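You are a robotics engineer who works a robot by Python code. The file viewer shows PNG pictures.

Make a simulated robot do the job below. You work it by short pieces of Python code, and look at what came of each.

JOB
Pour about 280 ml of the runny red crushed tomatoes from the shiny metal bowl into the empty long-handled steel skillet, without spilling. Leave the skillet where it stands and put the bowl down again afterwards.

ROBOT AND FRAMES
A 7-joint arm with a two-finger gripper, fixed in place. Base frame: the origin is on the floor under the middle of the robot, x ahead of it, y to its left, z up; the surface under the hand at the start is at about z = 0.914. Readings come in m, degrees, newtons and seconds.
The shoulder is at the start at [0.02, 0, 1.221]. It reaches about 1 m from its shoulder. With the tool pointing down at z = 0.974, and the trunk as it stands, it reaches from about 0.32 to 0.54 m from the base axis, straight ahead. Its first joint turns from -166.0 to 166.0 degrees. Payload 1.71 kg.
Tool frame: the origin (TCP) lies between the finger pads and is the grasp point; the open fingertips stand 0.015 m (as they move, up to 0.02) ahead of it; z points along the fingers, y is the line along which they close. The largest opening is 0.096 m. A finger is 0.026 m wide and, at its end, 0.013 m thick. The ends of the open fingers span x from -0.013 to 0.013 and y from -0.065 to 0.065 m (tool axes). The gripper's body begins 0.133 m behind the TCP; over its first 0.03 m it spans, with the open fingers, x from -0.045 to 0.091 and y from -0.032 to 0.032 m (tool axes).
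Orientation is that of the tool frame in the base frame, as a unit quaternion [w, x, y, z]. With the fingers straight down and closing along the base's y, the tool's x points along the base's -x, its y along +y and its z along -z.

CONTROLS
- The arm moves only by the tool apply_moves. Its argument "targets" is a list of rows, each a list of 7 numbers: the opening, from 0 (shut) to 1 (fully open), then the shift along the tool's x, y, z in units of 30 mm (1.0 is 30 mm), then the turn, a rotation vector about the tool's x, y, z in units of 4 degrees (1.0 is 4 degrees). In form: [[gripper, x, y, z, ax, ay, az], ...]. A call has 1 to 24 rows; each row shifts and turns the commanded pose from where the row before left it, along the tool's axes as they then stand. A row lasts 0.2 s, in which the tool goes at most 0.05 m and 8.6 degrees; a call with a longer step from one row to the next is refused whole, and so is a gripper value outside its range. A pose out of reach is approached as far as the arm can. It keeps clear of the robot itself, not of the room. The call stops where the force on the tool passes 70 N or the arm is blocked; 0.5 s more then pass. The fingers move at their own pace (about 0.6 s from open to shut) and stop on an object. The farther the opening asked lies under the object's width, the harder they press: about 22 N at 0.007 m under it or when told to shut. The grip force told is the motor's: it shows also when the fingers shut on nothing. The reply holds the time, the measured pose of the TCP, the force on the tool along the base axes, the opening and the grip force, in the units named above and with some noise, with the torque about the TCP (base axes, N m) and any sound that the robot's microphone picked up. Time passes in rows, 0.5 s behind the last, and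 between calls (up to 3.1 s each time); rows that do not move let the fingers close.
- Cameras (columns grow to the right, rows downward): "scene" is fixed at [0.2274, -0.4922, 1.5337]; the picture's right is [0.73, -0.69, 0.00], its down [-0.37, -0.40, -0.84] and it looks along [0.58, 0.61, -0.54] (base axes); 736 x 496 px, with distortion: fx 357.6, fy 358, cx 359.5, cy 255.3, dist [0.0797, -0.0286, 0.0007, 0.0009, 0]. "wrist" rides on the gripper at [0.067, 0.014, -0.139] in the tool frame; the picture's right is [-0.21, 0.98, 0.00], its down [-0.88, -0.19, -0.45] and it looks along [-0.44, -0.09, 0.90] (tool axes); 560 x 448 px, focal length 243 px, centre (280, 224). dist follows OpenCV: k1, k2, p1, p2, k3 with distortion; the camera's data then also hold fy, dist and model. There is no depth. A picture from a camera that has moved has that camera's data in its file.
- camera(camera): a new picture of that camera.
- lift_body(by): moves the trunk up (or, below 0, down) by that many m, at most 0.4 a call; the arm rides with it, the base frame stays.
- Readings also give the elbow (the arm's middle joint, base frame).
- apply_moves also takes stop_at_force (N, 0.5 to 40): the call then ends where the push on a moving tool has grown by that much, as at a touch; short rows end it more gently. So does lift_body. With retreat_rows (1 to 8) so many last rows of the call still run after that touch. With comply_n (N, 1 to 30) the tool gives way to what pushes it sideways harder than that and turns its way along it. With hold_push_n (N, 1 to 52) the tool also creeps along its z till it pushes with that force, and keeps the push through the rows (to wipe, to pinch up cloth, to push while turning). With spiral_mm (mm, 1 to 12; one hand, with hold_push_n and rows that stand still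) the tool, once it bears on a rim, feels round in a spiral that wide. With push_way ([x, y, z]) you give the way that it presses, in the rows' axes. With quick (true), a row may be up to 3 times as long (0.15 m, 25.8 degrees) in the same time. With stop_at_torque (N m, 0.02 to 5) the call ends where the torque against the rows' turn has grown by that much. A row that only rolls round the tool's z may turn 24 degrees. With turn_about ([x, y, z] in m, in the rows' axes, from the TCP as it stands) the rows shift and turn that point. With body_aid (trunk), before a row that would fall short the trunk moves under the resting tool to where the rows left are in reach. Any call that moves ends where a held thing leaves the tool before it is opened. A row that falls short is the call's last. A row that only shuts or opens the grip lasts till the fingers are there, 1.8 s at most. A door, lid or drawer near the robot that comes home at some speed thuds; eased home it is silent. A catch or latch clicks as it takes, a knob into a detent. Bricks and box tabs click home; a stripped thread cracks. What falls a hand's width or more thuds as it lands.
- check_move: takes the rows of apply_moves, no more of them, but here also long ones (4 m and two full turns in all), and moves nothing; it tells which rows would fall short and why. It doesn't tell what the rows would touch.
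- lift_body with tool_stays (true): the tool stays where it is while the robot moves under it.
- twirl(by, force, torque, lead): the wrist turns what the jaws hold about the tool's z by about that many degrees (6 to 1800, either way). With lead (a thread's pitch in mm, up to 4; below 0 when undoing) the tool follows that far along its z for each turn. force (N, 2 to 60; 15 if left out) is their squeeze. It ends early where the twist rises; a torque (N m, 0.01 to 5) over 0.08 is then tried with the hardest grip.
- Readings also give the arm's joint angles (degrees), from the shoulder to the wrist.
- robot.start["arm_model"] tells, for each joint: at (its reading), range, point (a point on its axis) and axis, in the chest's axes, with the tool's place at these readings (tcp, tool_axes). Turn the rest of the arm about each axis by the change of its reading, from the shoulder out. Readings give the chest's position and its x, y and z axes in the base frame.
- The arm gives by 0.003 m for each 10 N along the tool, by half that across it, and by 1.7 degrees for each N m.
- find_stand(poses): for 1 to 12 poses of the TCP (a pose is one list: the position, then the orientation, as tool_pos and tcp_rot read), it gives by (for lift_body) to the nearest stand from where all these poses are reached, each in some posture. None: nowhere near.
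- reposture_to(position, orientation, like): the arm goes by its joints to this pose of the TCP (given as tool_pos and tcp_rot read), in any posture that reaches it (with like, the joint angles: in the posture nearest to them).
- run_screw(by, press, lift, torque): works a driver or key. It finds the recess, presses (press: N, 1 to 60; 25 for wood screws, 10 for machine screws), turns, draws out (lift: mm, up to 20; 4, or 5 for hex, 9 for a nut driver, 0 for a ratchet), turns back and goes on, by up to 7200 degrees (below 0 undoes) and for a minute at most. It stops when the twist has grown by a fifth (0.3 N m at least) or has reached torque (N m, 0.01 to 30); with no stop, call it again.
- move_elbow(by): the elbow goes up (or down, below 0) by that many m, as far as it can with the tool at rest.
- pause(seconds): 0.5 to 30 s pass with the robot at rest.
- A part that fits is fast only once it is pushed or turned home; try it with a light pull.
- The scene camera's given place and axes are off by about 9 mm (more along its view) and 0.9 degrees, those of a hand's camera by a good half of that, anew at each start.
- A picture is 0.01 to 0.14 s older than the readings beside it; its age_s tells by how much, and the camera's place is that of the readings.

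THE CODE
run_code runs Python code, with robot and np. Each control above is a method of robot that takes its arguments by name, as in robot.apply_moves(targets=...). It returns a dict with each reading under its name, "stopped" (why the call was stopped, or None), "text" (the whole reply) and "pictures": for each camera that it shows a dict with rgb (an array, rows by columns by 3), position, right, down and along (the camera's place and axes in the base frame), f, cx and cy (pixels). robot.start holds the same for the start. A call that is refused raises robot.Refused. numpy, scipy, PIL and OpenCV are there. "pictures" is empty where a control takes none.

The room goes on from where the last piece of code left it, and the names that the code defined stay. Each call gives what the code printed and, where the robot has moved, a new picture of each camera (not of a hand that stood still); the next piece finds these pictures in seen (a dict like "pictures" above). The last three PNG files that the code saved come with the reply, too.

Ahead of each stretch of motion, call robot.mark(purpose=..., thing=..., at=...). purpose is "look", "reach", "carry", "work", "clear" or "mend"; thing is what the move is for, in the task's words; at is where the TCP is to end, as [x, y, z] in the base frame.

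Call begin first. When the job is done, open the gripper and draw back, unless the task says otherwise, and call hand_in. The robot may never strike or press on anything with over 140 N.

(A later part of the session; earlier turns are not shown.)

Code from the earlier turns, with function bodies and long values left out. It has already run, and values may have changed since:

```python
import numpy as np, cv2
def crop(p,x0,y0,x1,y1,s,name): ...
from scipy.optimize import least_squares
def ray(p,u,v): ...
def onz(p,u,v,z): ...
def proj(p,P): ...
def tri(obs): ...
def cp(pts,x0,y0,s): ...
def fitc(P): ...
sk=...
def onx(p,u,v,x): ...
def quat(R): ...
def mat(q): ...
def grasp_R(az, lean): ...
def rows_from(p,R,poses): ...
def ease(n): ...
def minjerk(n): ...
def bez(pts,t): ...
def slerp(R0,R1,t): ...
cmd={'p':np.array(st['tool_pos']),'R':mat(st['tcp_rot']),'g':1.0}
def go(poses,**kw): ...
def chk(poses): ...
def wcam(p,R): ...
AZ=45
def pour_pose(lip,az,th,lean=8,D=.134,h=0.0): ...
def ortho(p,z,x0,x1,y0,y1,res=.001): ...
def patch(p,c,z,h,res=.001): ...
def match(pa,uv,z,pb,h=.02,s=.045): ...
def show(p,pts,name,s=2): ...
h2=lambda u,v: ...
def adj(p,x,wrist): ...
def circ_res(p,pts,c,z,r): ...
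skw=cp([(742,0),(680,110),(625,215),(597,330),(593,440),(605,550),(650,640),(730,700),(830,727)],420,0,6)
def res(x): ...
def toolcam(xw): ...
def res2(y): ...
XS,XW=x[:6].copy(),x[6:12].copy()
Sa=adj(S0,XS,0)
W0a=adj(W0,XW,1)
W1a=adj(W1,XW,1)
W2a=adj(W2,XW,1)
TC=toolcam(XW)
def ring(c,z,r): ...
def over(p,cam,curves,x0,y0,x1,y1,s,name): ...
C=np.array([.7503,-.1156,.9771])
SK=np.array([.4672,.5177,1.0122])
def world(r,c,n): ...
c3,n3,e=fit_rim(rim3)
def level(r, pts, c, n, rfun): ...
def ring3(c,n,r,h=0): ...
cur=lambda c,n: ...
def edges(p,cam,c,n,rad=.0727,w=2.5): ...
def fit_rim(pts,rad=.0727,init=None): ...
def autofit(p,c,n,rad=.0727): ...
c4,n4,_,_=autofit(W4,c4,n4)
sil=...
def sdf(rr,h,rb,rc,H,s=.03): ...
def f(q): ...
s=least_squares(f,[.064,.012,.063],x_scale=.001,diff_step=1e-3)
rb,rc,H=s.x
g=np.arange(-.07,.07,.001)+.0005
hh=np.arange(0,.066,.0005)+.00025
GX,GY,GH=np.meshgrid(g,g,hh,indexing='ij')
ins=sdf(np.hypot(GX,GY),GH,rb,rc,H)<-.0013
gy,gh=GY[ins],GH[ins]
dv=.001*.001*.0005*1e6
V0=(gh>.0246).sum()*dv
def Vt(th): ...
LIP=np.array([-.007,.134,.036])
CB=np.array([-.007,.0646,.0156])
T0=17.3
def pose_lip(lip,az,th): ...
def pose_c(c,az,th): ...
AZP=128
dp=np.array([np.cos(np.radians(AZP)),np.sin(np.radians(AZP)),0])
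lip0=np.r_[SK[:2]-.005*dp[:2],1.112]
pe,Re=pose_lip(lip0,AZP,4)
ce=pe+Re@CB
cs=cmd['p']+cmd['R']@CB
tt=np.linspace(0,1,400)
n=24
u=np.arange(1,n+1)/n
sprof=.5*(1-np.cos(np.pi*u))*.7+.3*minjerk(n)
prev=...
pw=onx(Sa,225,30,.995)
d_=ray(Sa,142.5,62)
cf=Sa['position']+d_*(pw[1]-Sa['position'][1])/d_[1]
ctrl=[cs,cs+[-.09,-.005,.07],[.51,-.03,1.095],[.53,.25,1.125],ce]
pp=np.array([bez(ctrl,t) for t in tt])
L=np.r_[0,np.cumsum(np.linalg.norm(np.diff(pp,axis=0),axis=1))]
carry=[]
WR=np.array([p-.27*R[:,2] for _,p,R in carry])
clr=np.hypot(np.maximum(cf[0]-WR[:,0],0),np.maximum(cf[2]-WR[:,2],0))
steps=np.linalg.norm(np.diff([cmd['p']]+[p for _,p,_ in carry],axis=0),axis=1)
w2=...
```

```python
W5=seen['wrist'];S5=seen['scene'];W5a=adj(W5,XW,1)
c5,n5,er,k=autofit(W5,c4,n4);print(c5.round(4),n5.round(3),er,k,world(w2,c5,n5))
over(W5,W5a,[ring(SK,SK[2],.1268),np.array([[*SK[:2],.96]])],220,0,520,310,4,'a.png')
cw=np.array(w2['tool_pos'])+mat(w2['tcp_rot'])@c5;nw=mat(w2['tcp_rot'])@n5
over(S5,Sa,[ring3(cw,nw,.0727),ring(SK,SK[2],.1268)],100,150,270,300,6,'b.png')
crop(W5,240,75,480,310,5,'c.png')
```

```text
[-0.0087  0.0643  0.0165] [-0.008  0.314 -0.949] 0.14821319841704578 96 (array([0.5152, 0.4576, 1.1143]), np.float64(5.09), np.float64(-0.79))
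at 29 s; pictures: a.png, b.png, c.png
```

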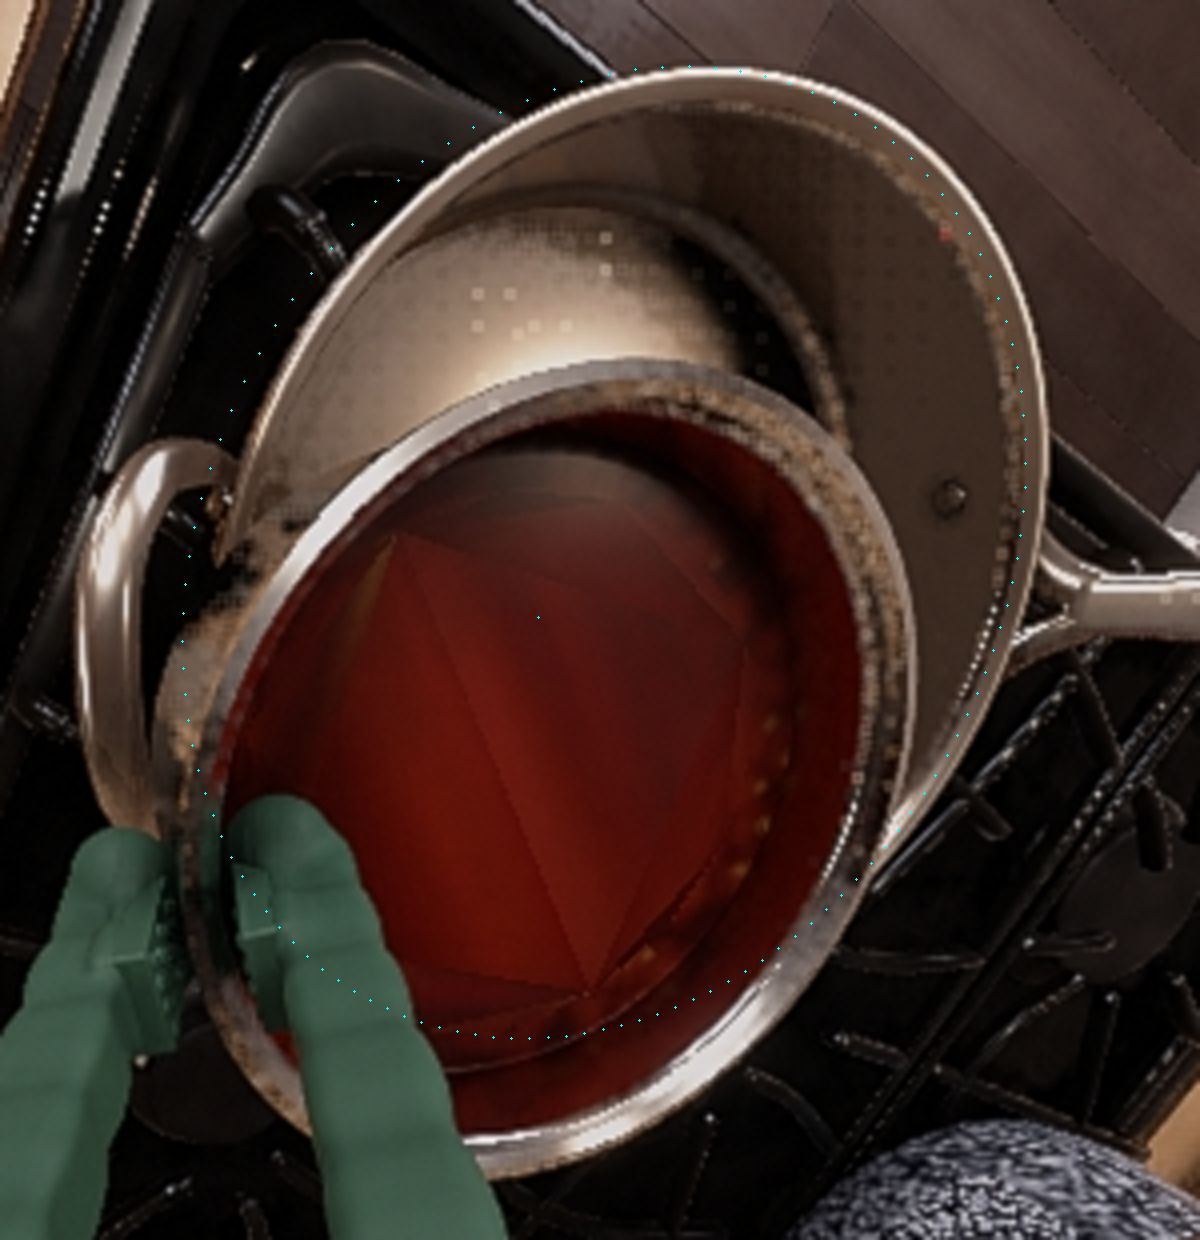

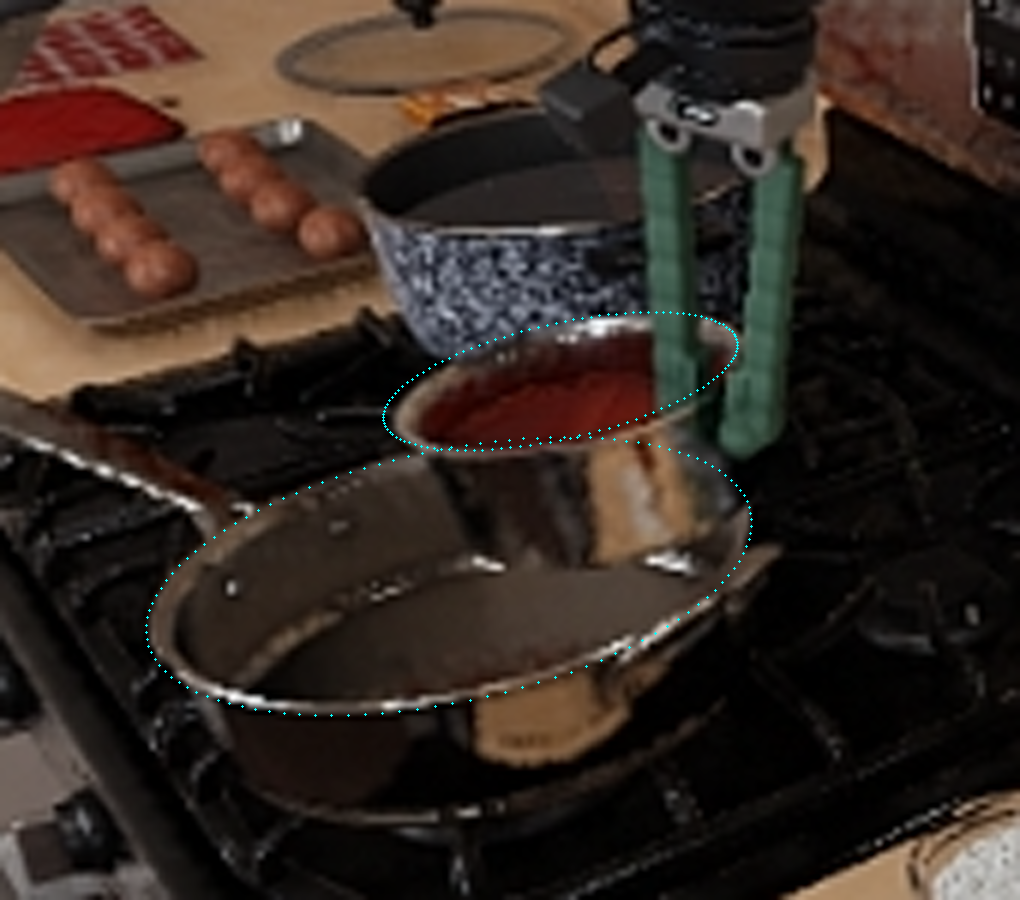

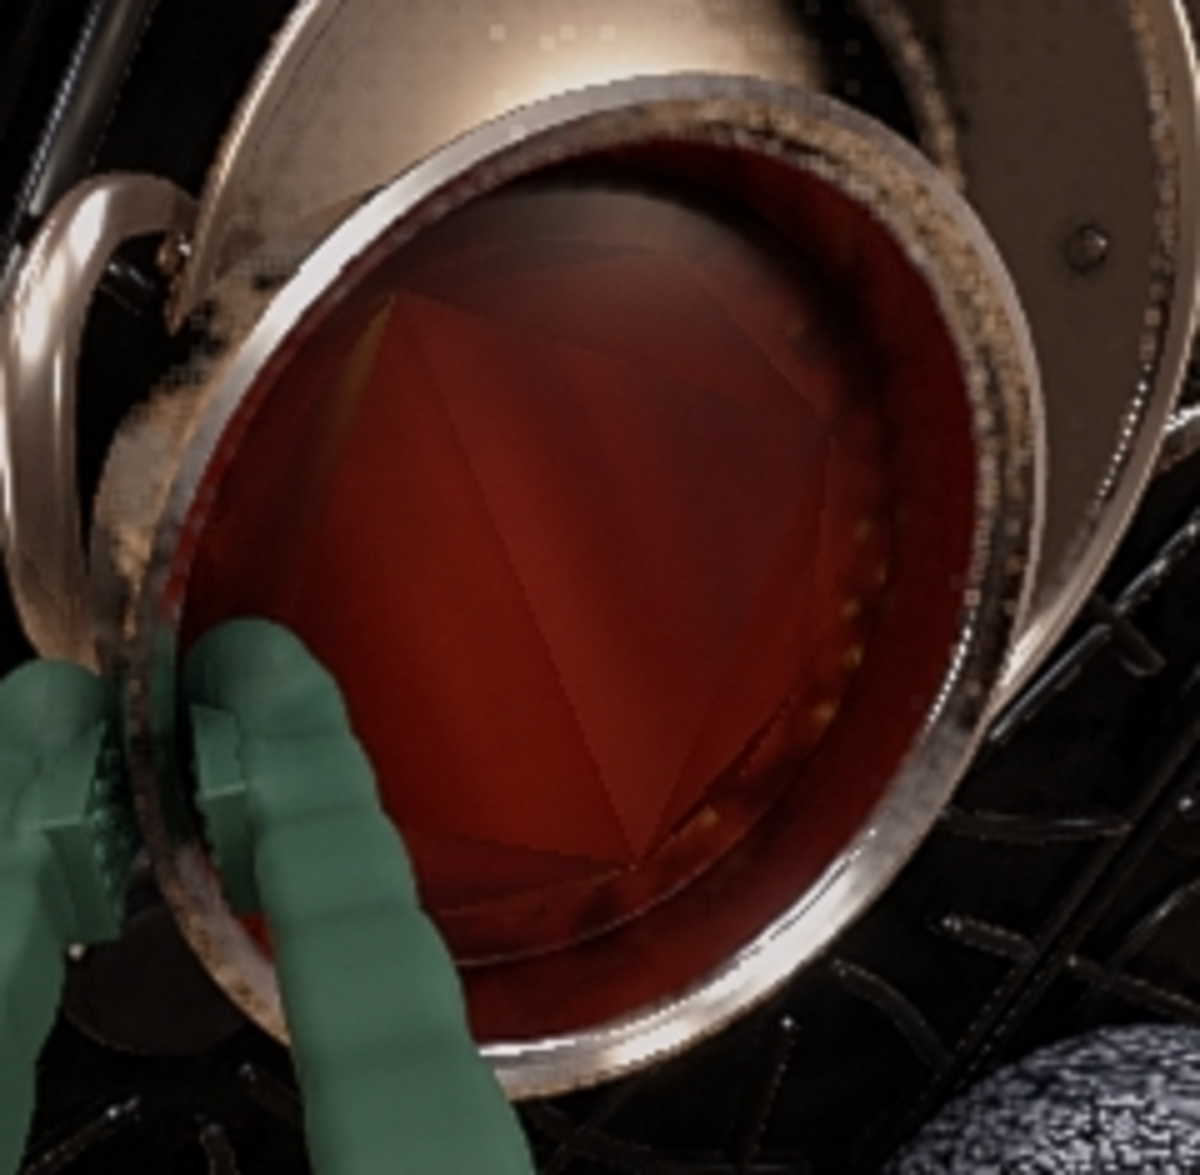

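```python
sk5=cp([(240,470),(275,375),(340,270),(430,185),(540,112),(640,75),(730,66),(820,82),(910,130),(980,205),(1028,310),(1049,430),(1043,550),(1010,670),(950,780),(890,848)],220,0,4)
rs=least_squares(lambda q:np.r_[circ_res(Sa,sk,q[:2],q[2],q[3])*.5,circ_res(W0a,skw,q[:2],q[2],q[3])*.5,circ_res(W5a,sk5,q[:2],q[2],q[3])],[.47,.52,1,.13]);print('skillet',rs.x.round(4),rs.fun.round(1))
SK=rs.x[:3].copy();SKR=rs.x[3]
T0=18.4;CB=np.array([-.007,.0643,.0165]);nb=np.array([0,.314,-.949]);LIP=CB+.0727*np.array([0,.949,.314])
body=np.vstack([ring3(CB,nb,r_,h_) for r_,h_ in((.0727,0),(.066,.02),(.065,.04),(.0645,.052),(.061,.06),(.053,.0635),(.035,.0635),(.015,.0635))])
obst=np.vstack([ring(SK,SK[2],SKR),ring(SK,SK[2],SKR-.006),[np.r_[SK[:2]+r_*np.array([np.cos(a),np.sin(a)]),1.03] for r_ in(.14,.155,.17) for a in np.radians(np.arange(-85,-30,3))]])
from scipy.spatial.distance import cdist
lipxy=SK[:2]+.0*dp[:2]
def lipz(th): return np.interp(th,[5,12,19,26,34,42],[1.111,1.094,1.076,1.061,1.050,1.045])
for th in(5,12,19,26,34,42):
    p,R=pose_lip([*lipxy,lipz(th)],AZP,th);B=p+body@R.T;print(th,p.round(3),'clear',cdist(B,obst).min().round(3),'low',B[:,2].min().round(3))
print('lip now',cmd['p']+cmd['R']@LIP)
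```

```text
skillet [0.4632 0.5273 1.008  0.1294] [-1.5 -1.   0.   0.1  0.4  0.2  0.5  0.9  0.8  0.3 -0.8 -1.3 -1.5  0.
  0.2  0.9  0.8  0.6  0.9  0.9  0.5  0.3 -0.5  0.2  0.4 -0.9 -0.7 -0.3
  0.1  0.3  0.5  0.6  0.3  0.5  1.   1.1 -0.1 -2.5]
5 [0.543 0.414 1.118] clear 0.03 low 1.049
12 [0.542 0.415 1.118] clear 0.028 low 1.036
19 [0.54  0.418 1.117] clear 0.024 low 1.022
26 [0.536 0.423 1.118] clear 0.022 low 1.012
34 [0.53  0.43  1.124] clear 0.026 low 1.007
42 [0.523 0.439 1.134] clear 0.033 low 1.008
lip now [0.470231   0.5138205  1.10859865]
at 29 s; pictures: none, as the robot has not moved
```

```python
th_now=T0-np.degrees(np.arcsin(cmd['R'][2,1]));lip_now=cmd['p']+cmd['R']@LIP
w_=np.array([.8,1.6,2.1,2.3,2.2,1.9,1.6,1.35,1.2]+[1.08]*12+[.95,.7,.35]);ths=th_now+np.cumsum(w_)/w_.sum()*(34-th_now)
seg=[]
for i,th in enumerate(ths):
    a=min(1,(i+1)/8);a=a*a*(3-2*a)
    seg.append((0,*pose_lip([*(lip_now[:2]*(1-a)+lipxy*a),lipz(th)+(lip_now[2]-lipz(th_now))*(1-a)],AZP,th)))
robot.mark(purpose="work",thing="pour crushed tomatoes from the bowl into the skillet",at=[float(v) for v in pose_lip([*lipxy,lipz(40)],AZP,40)[0]])
r6=go(seg)
Wa=robot.camera(camera='wrist')['pictures']['wrist'];Sx=robot.camera(camera='scene')['pictures']['scene']
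crop(Wa,220,0,520,310,3,'a.png');crop(Sx,100,150,270,300,6,'b.png')
for s_ in(2,4):
    w3=robot.pause(seconds=s_);print(w3['time'],w3['mean force'],w3['torque'],w3['width'])
```

```text
time: 34.8
tool_pos: [0.5286, 0.4288, 1.1222]
tcp_rot: [0.042, -0.322, 0.937, -0.128]
force: [-0.4, 0.6, -5.8]
torque: [-0.23, -0.15, 0.0]
width: 0.0055
grip_force: 20.2
joint angles: [-45.4, 48.3, 4.2, 62.1, -20.0, 73.2, 17.0]
elbow: [0.2463, 0.233, 1.4592]
joints allow a turn about the tool's z of: [180.0, -200.0]
trunk travel left (down, up): [-0.3, 0.086]
chest position: [0.0209, 0.0015, 1.2197]
chest axes: [[0.9999, 0.0, -0.017], [0.0, 1.0, -0.0003], [0.017, 0.0003, 0.9999]]
err mm [-1.7 -1.3 -1.5] deg(tool) [-0.12  0.23  0.04]
36.9 [-0.09, 0.0, -5.55] [-0.22, -0.17, 0.03] 0.0047
40.9 [0.0, 0.0, -5.53] [-0.25, -0.19, -0.01] 0.0047
at 41 s; pictures: scene, wrist, a.png, b.png
```

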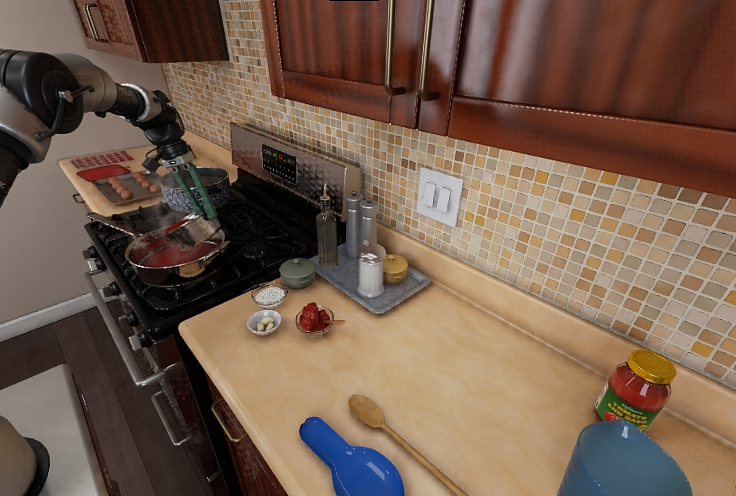

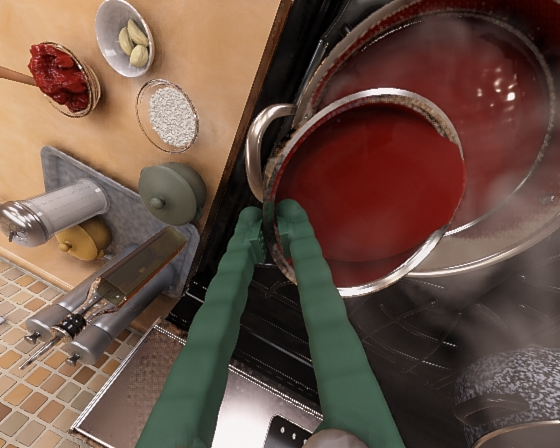

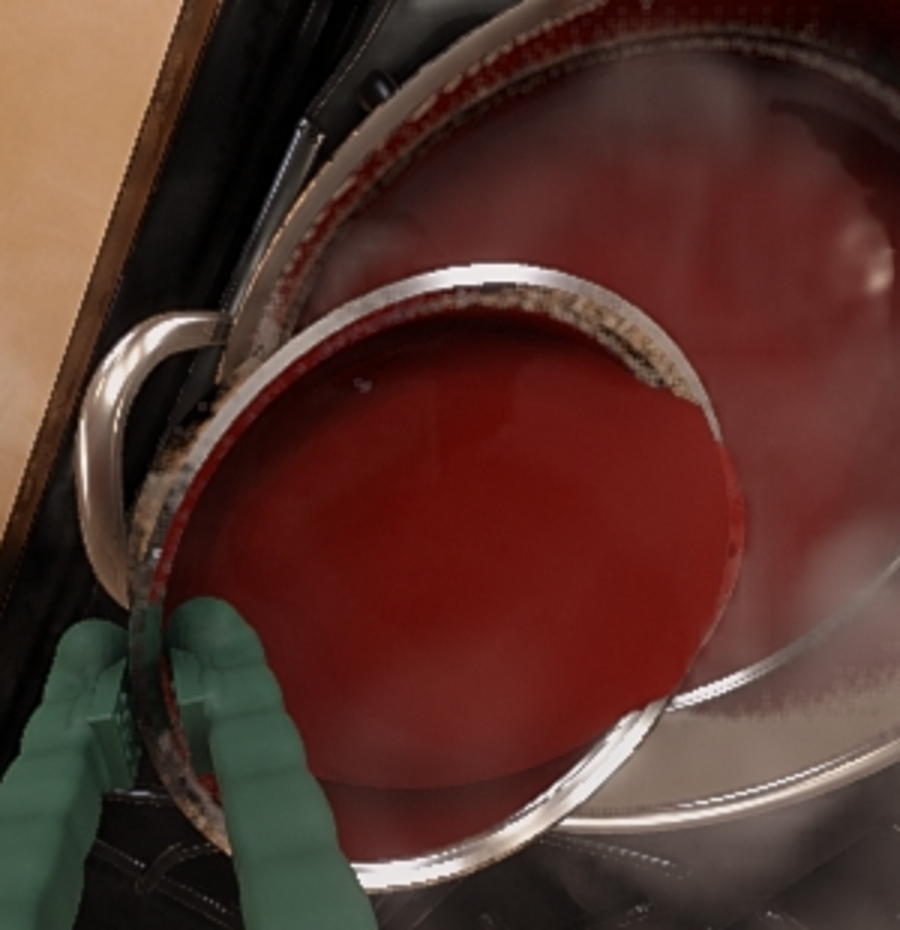

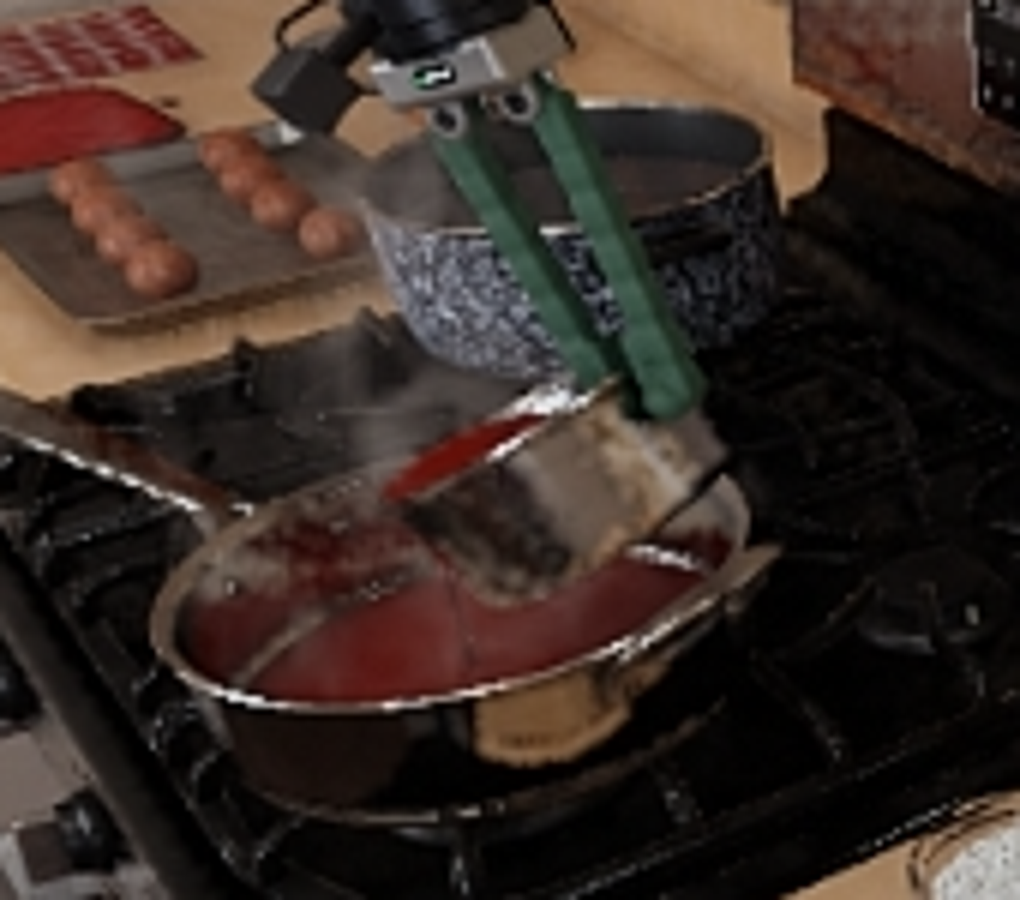

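```python
W6=seen['wrist'];S6=seen['scene']
c6,n6,er,k=autofit(W6,c3,n3);print(c6.round(4),n6.round(3),er,k,world(w3,c6,n6))
over(W6,TC,[ring3(c6,n6,.0727)],240,75,480,310,5,'a.png');crop(S6,100,150,270,300,6,'b.png')
for th in range(24,46,2): print(th,round(V0-Vt(th)),end='; ')
```

```text
[-0.0087  0.0644  0.0111] [-0.02   0.213 -0.977] 0.18641049215023517 91 (array([0.4992, 0.4809, 1.0945]), np.float64(27.81), np.float64(-1.54))
24 53; 26 89; 28 123; 30 156; 32 186; 34 213; 36 238; 38 260; 40 281; 42 299; 44 316;
at 41 s; pictures: a.png, b.png
```

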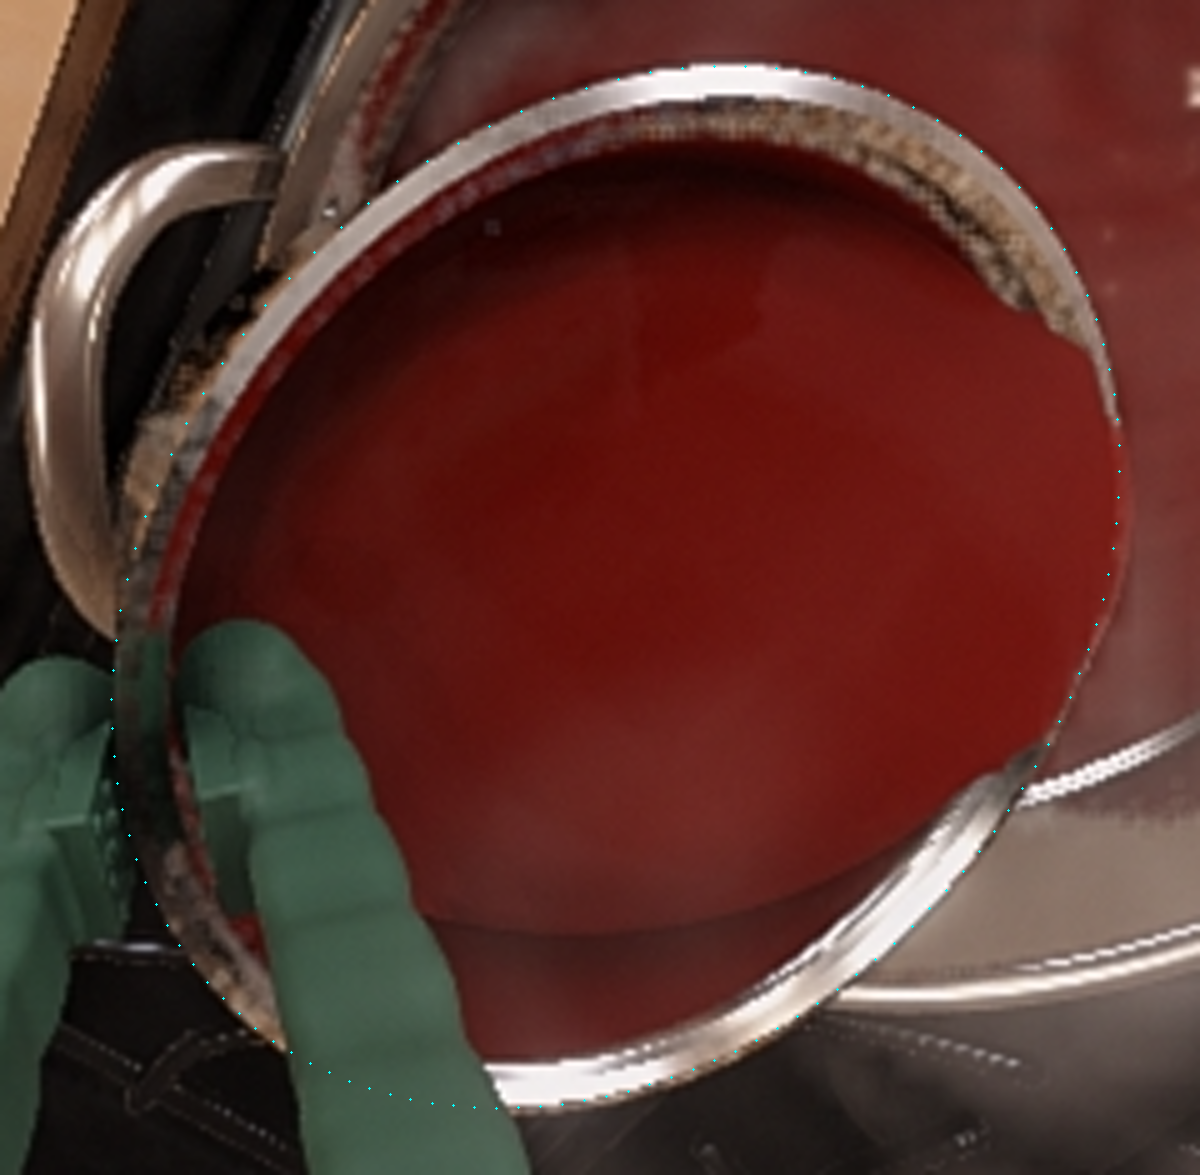

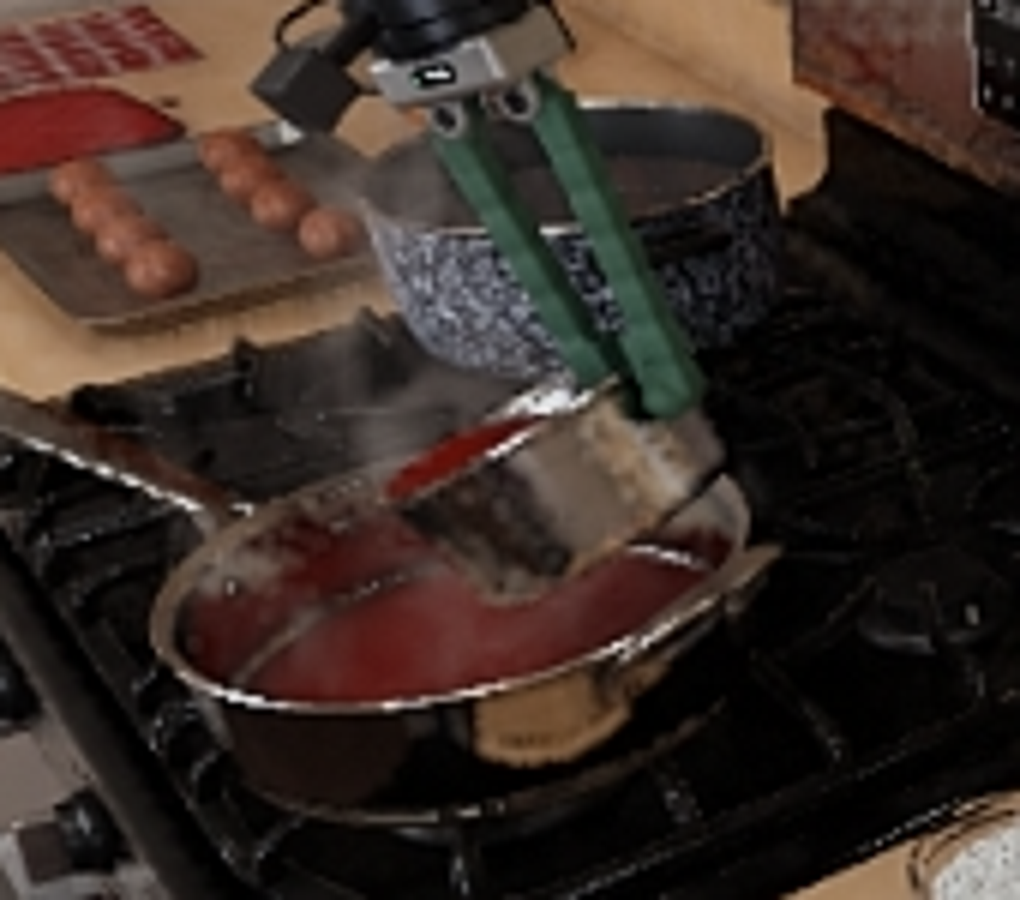

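```python
T0=12.2;CB=np.array([-.007,.0644,.0111]);nb=np.array([0,.213,-.977]);LIP=CB+.0727*np.array([0,.977,.213])
def tilt_to(th1,z1,n):
    th0=T0-np.degrees(np.arcsin(cmd['R'][2,1]));l0=cmd['p']+cmd['R']@LIP;l1=np.array([*lipxy,z1])
    u=np.arange(1,n+1)/n;s=.5*u+.5*ease(n)
    return [(0,*pose_lip(l0+(l1-l0)*a,AZP,th0+(th1-th0)*a)) for a in s]
print(cmd['p']+cmd['R']@LIP)
r7=go(tilt_to(40,1.048,13))
for s_ in(2,5):
    w4=robot.pause(seconds=s_);print(w4['time'],w4['mean force'],w4['torque'],w4['width'])
W7=robot.camera(camera='wrist')['pictures']['wrist'];S7=robot.camera(camera='scene')['pictures']['scene']
c7,n7,er,k=autofit(W7,c6,n6);print(c7.round(4),n7.round(3),er,k,world(w4,c7,n7))
over(W7,TC,[ring3(c7,n7,.0727)],240,60,500,310,4,'a.png');crop(S7,100,150,270,300,6,'b.png')
```

```text
[0.45986407 0.53157575 1.06169899]
time: 47.1
tool_pos: [0.522, 0.4382, 1.1348]
tcp_rot: [0.078, -0.315, 0.918, -0.227]
force: [-0.9, 0.3, -4.3]
torque: [-0.18, -0.16, 0.02]
width: 0.0045
grip_force: 20.3
joint angles: [-53.2, 51.0, -1.1, 58.1, -27.3, 79.2, 21.9]
elbow: [0.2232, 0.2693, 1.4445]
joints allow a turn about the tool's z of: [180.0, -200.0]
trunk travel left (down, up): [-0.3, 0.086]
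chest position: [0.0206, 0.0016, 1.2197]
chest axes: [[0.9999, 0.0, -0.0167], [0.0, 1.0, -0.0003], [0.0167, 0.0003, 0.9999]]
err mm [-1.8 -0.1  0.1] deg(tool) [-0.02  0.05  0.11]
49.1 [0.02, 0.1, -4.26] [-0.15, -0.07, 0.02] 0.0045
54.1 [-0.03, 0.02, -4.09] [-0.14, -0.1, 0.0] 0.0045
[-0.0087  0.0645  0.0091] [-0.018  0.194 -0.981] 0.22265158699093468 90 (array([0.4949, 0.4842, 1.0975]), np.float64(38.82), np.float64(-1.46))
at 54 s; pictures: scene, wrist, a.png, b.png
```

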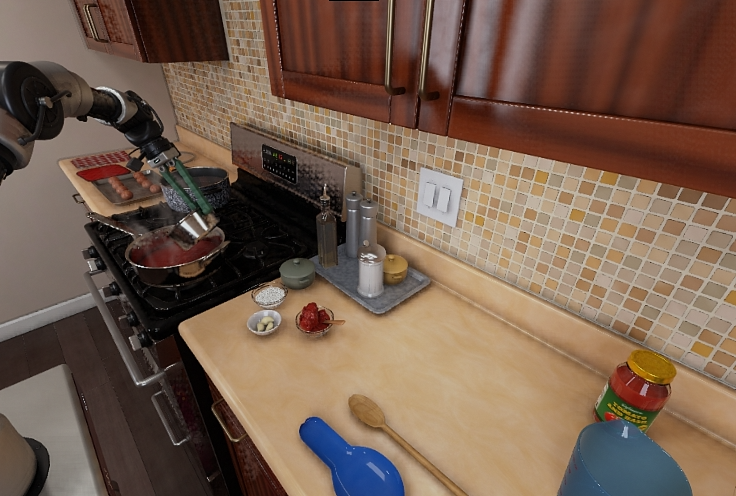

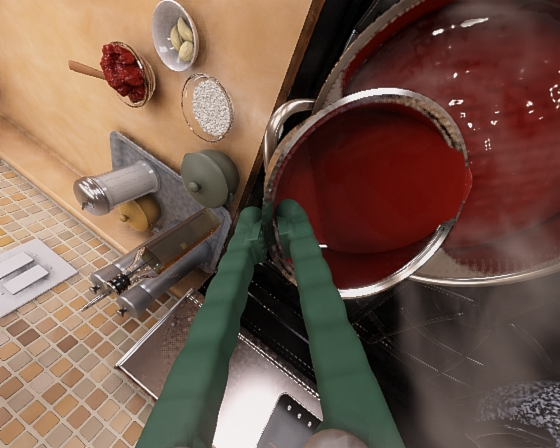

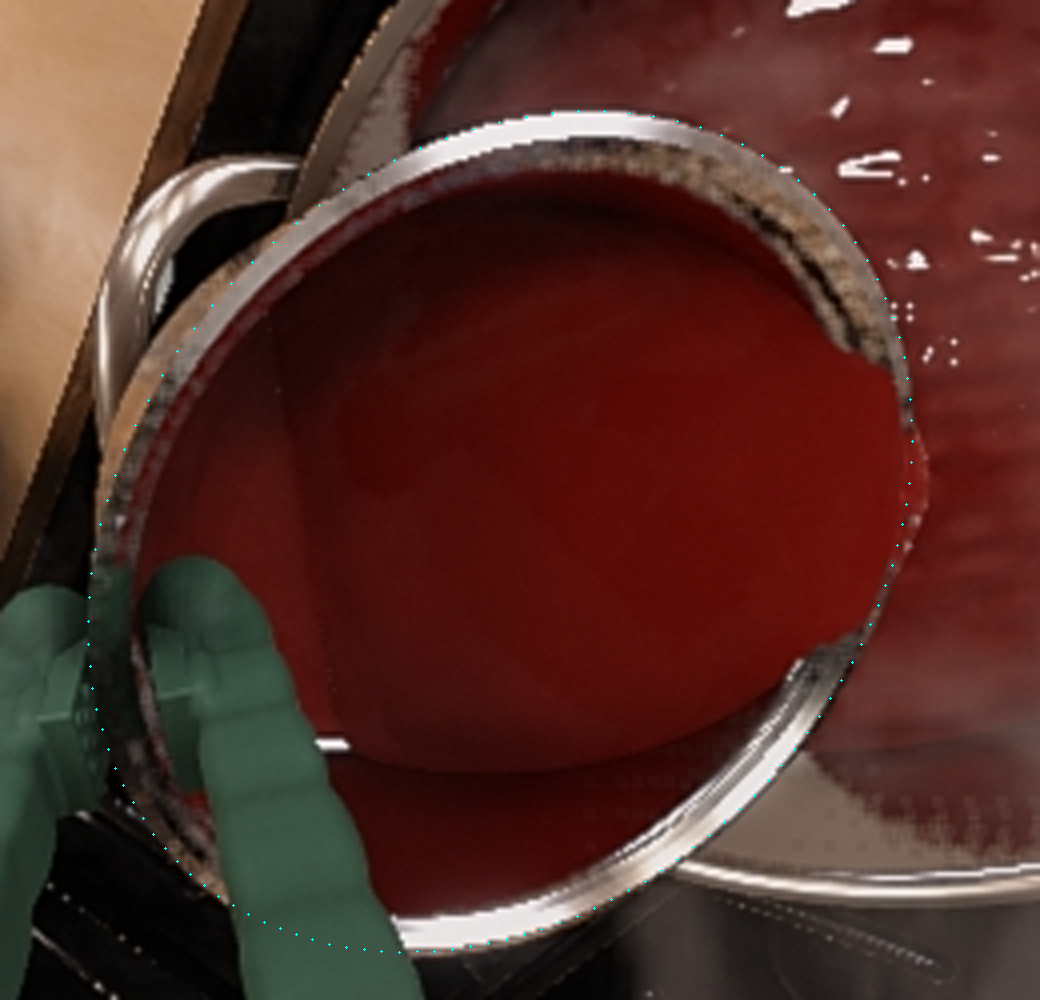

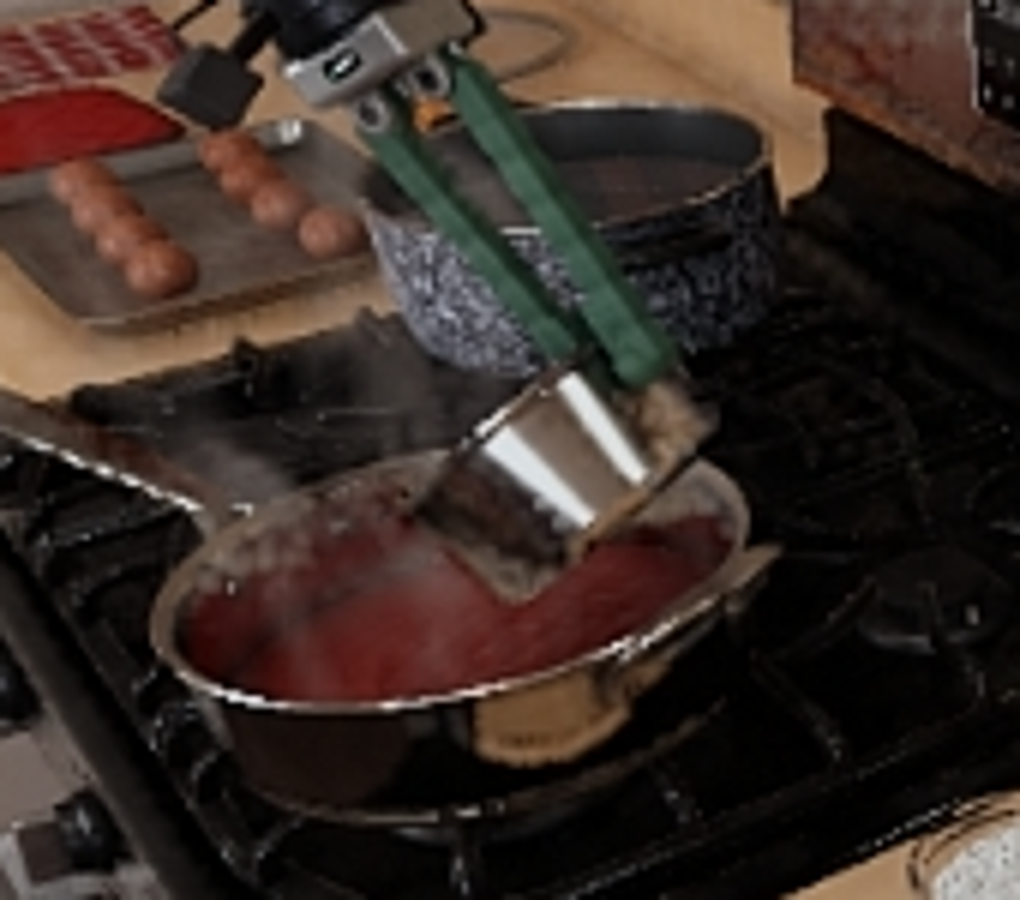

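```python
r8=go(tilt_to(44,1.046,5))
for s_ in(2,6):
    w5=robot.pause(seconds=s_);print(w5['time'],w5['mean force'],w5['torque'],w5['width'])
W8=robot.camera(camera='wrist')['pictures']['wrist'];S8=robot.camera(camera='scene')['pictures']['scene']
c8,n8,er,k=autofit(W8,c7,n7);print(c8.round(4),n8.round(3),er,k,world(w5,c8,n8))
over(W8,TC,[ring3(c8,n8,.0727)],240,60,500,310,4,'a.png');crop(S8,100,150,270,300,6,'b.png')
```

```text
time: 58.6
tool_pos: [0.5181, 0.4427, 1.1395]
tcp_rot: [0.088, -0.313, 0.91, -0.258]
force: [-0.7, 0.2, -3.7]
torque: [-0.1, -0.09, -0.03]
width: 0.0045
grip_force: 20.5
joint angles: [-55.5, 52.4, -2.5, 56.0, -29.3, 81.8, 23.0]
elbow: [0.218, 0.281, 1.4346]
joints allow a turn about the tool's z of: [180.0, -200.0]
trunk travel left (down, up): [-0.3, 0.086]
chest position: [0.0205, 0.0018, 1.2196]
chest axes: [[0.9999, 0.0, -0.0167], [0.0, 1.0, -0.0005], [0.0167, 0.0005, 0.9999]]
err mm [-1.9 -0.6 -0.5] deg(tool) [-0.17  0.1   0.01]
60.6 [-0.06, -0.18, -3.63] [-0.16, -0.08, 0.02] 0.0045
66.7 [-0.07, 0.02, -3.67] [-0.12, -0.1, -0.02] 0.0045
[-0.0088  0.0642  0.0087] [-0.019  0.181 -0.983] 0.2457342743013775 88 (array([0.4944, 0.4875, 1.0987]), np.float64(42.03), np.float64(-1.32))
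at 67 s; pictures: scene, wrist, a.png, b.png
```

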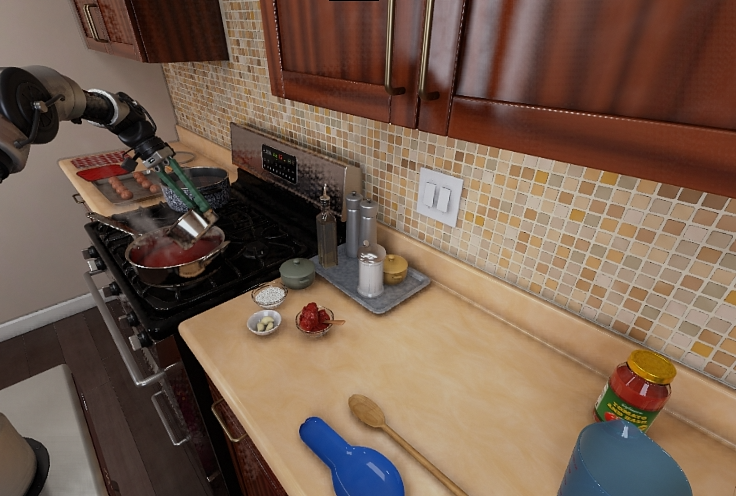

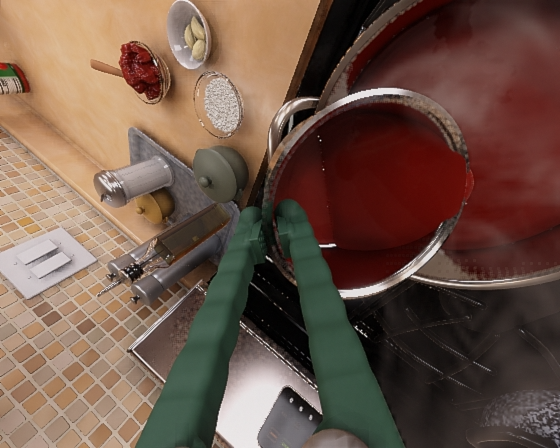

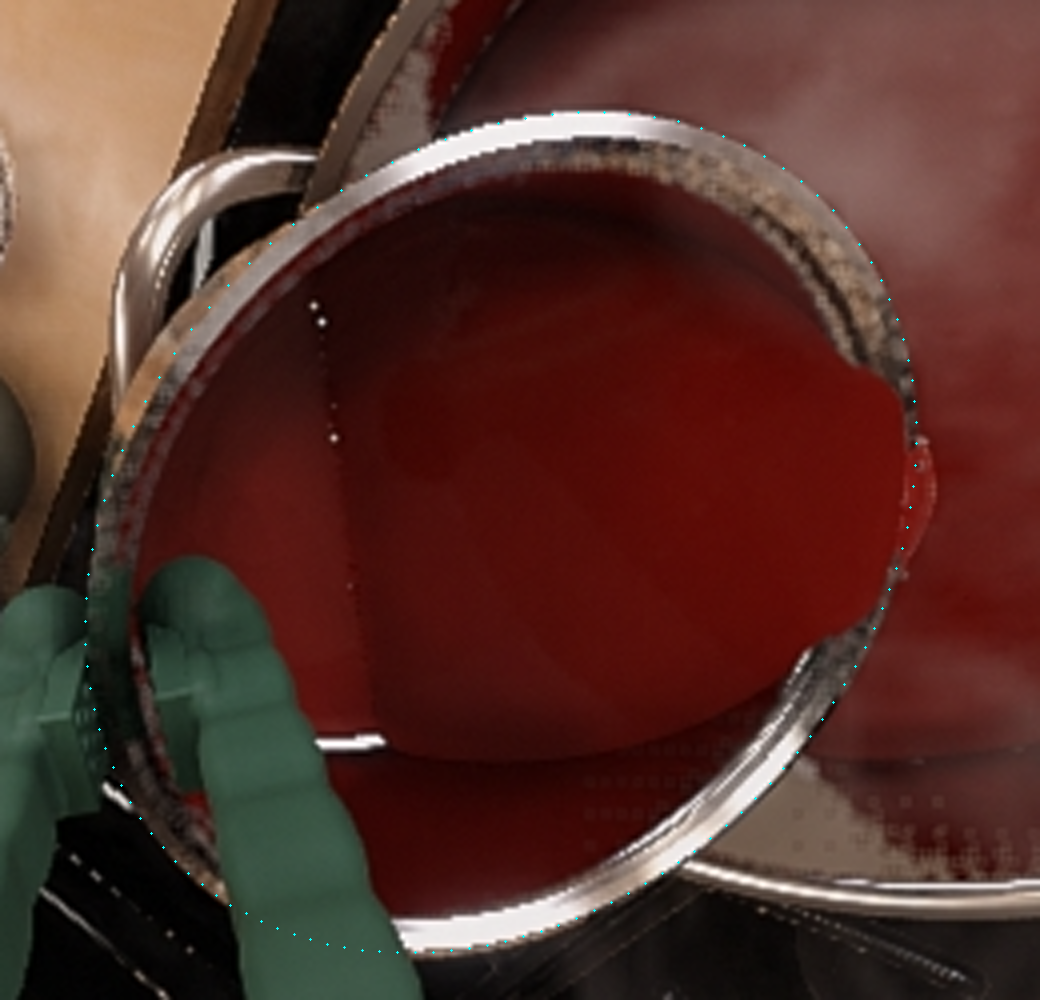

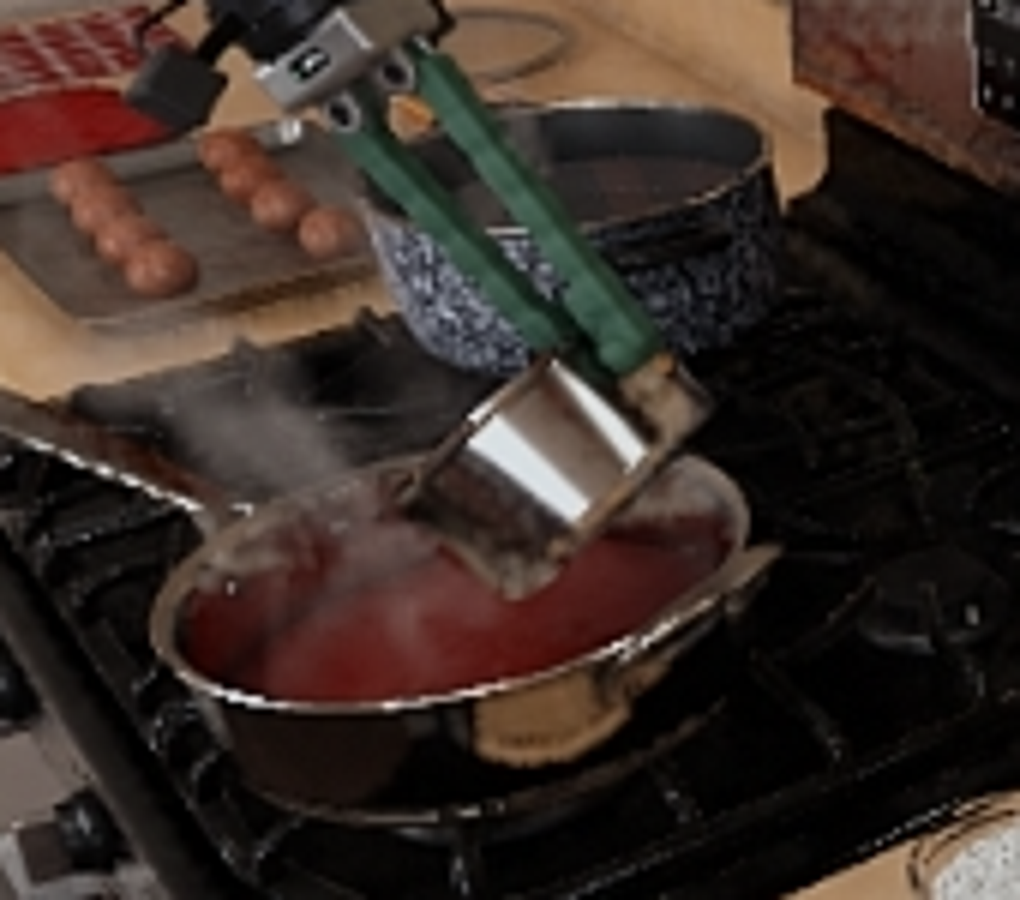

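```python
T0=11.0;CB=np.array([-.007,.0643,.009]);LIP=CB+.0727*np.array([0,.982,.19])
th0=T0-np.degrees(np.arcsin(cmd['R'][2,1]));l0=cmd['p']+cmd['R']@LIP
seg=[]
for a in ease(12):
    th=th0*(1-a);z=np.interp(th,[0,12,19,26,34,th0],[1.120,1.096,1.080,1.066,1.054,l0[2]])
    seg.append((0,*pose_lip([*l0[:2],z],AZP,th)))
nb=np.array([0,.19,-.982]);body=np.vstack([ring3(CB,nb,r_,h_) for r_,h_ in((.0727,0),(.066,.02),(.065,.04),(.0645,.052),(.061,.06),(.053,.0635),(.035,.0635),(.015,.0635))])
print([cdist(p+body@R.T,obst).min().round(3) for _,p,R in seg])
robot.mark(purpose="work",thing="right the bowl over the skillet to end the pour",at=[float(v) for v in seg[-1][1]])
r9=go(seg)
w6=robot.pause(seconds=4);print(w6['time'],w6['mean force'],w6['torque'],w6['width'])
W9=robot.camera(camera='wrist')['pictures']['wrist'];S9=robot.camera(camera='scene')['pictures']['scene']
c9,n9,er,k=autofit(W9,c8,n8);print(c9.round(4),n9.round(3),er,k,world(w6,c9,n9))
crop(W9,240,75,480,310,5,'a.png');crop(S9,100,150,270,300,6,'b.png')
```

```text
[np.float64(0.038), np.float64(0.035), np.float64(0.032), np.float64(0.029), np.float64(0.028), np.float64(0.028), np.float64(0.029), np.float64(0.03), np.float64(0.03), np.float64(0.03), np.float64(0.031), np.float64(0.031)]
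time: 69.4
tool_pos: [0.5388, 0.4147, 1.1158]
tcp_rot: [-0.031, -0.325, 0.941, 0.087]
force: [-0.8, -0.5, -2.9]
torque: [-0.21, -0.12, 0.04]
width: 0.0045
grip_force: 20.6
joint angles: [-27.2, 47.7, 16.7, 65.0, -2.4, 67.9, 1.3]
elbow: [0.3038, 0.1572, 1.4638]
joints allow a turn about the tool's z of: [190.0, -190.0]
trunk travel left (down, up): [-0.3, 0.086]
chest position: [0.021, 0.0012, 1.2197]
chest axes: [[0.9999, 0.0, -0.0171], [0.0, 1.0, 0.0], [0.0171, 0.0, 0.9999]]
err mm [-2.2 -1.6 -0.7] deg(tool) [ 0.4   0.12 -0.1 ]
73.5 [-0.08, 0.14, -3.63] [-0.17, -0.15, 0.0] 0.0045
[-0.0089  0.0642  0.0099] [-0.014  0.179 -0.984] 0.31002126985729384 89 (array([0.5053, 0.4718, 1.1178]), np.float64(-0.23), np.float64(-1.04))
at 73 s; pictures: scene, wrist, a.png, b.png
```

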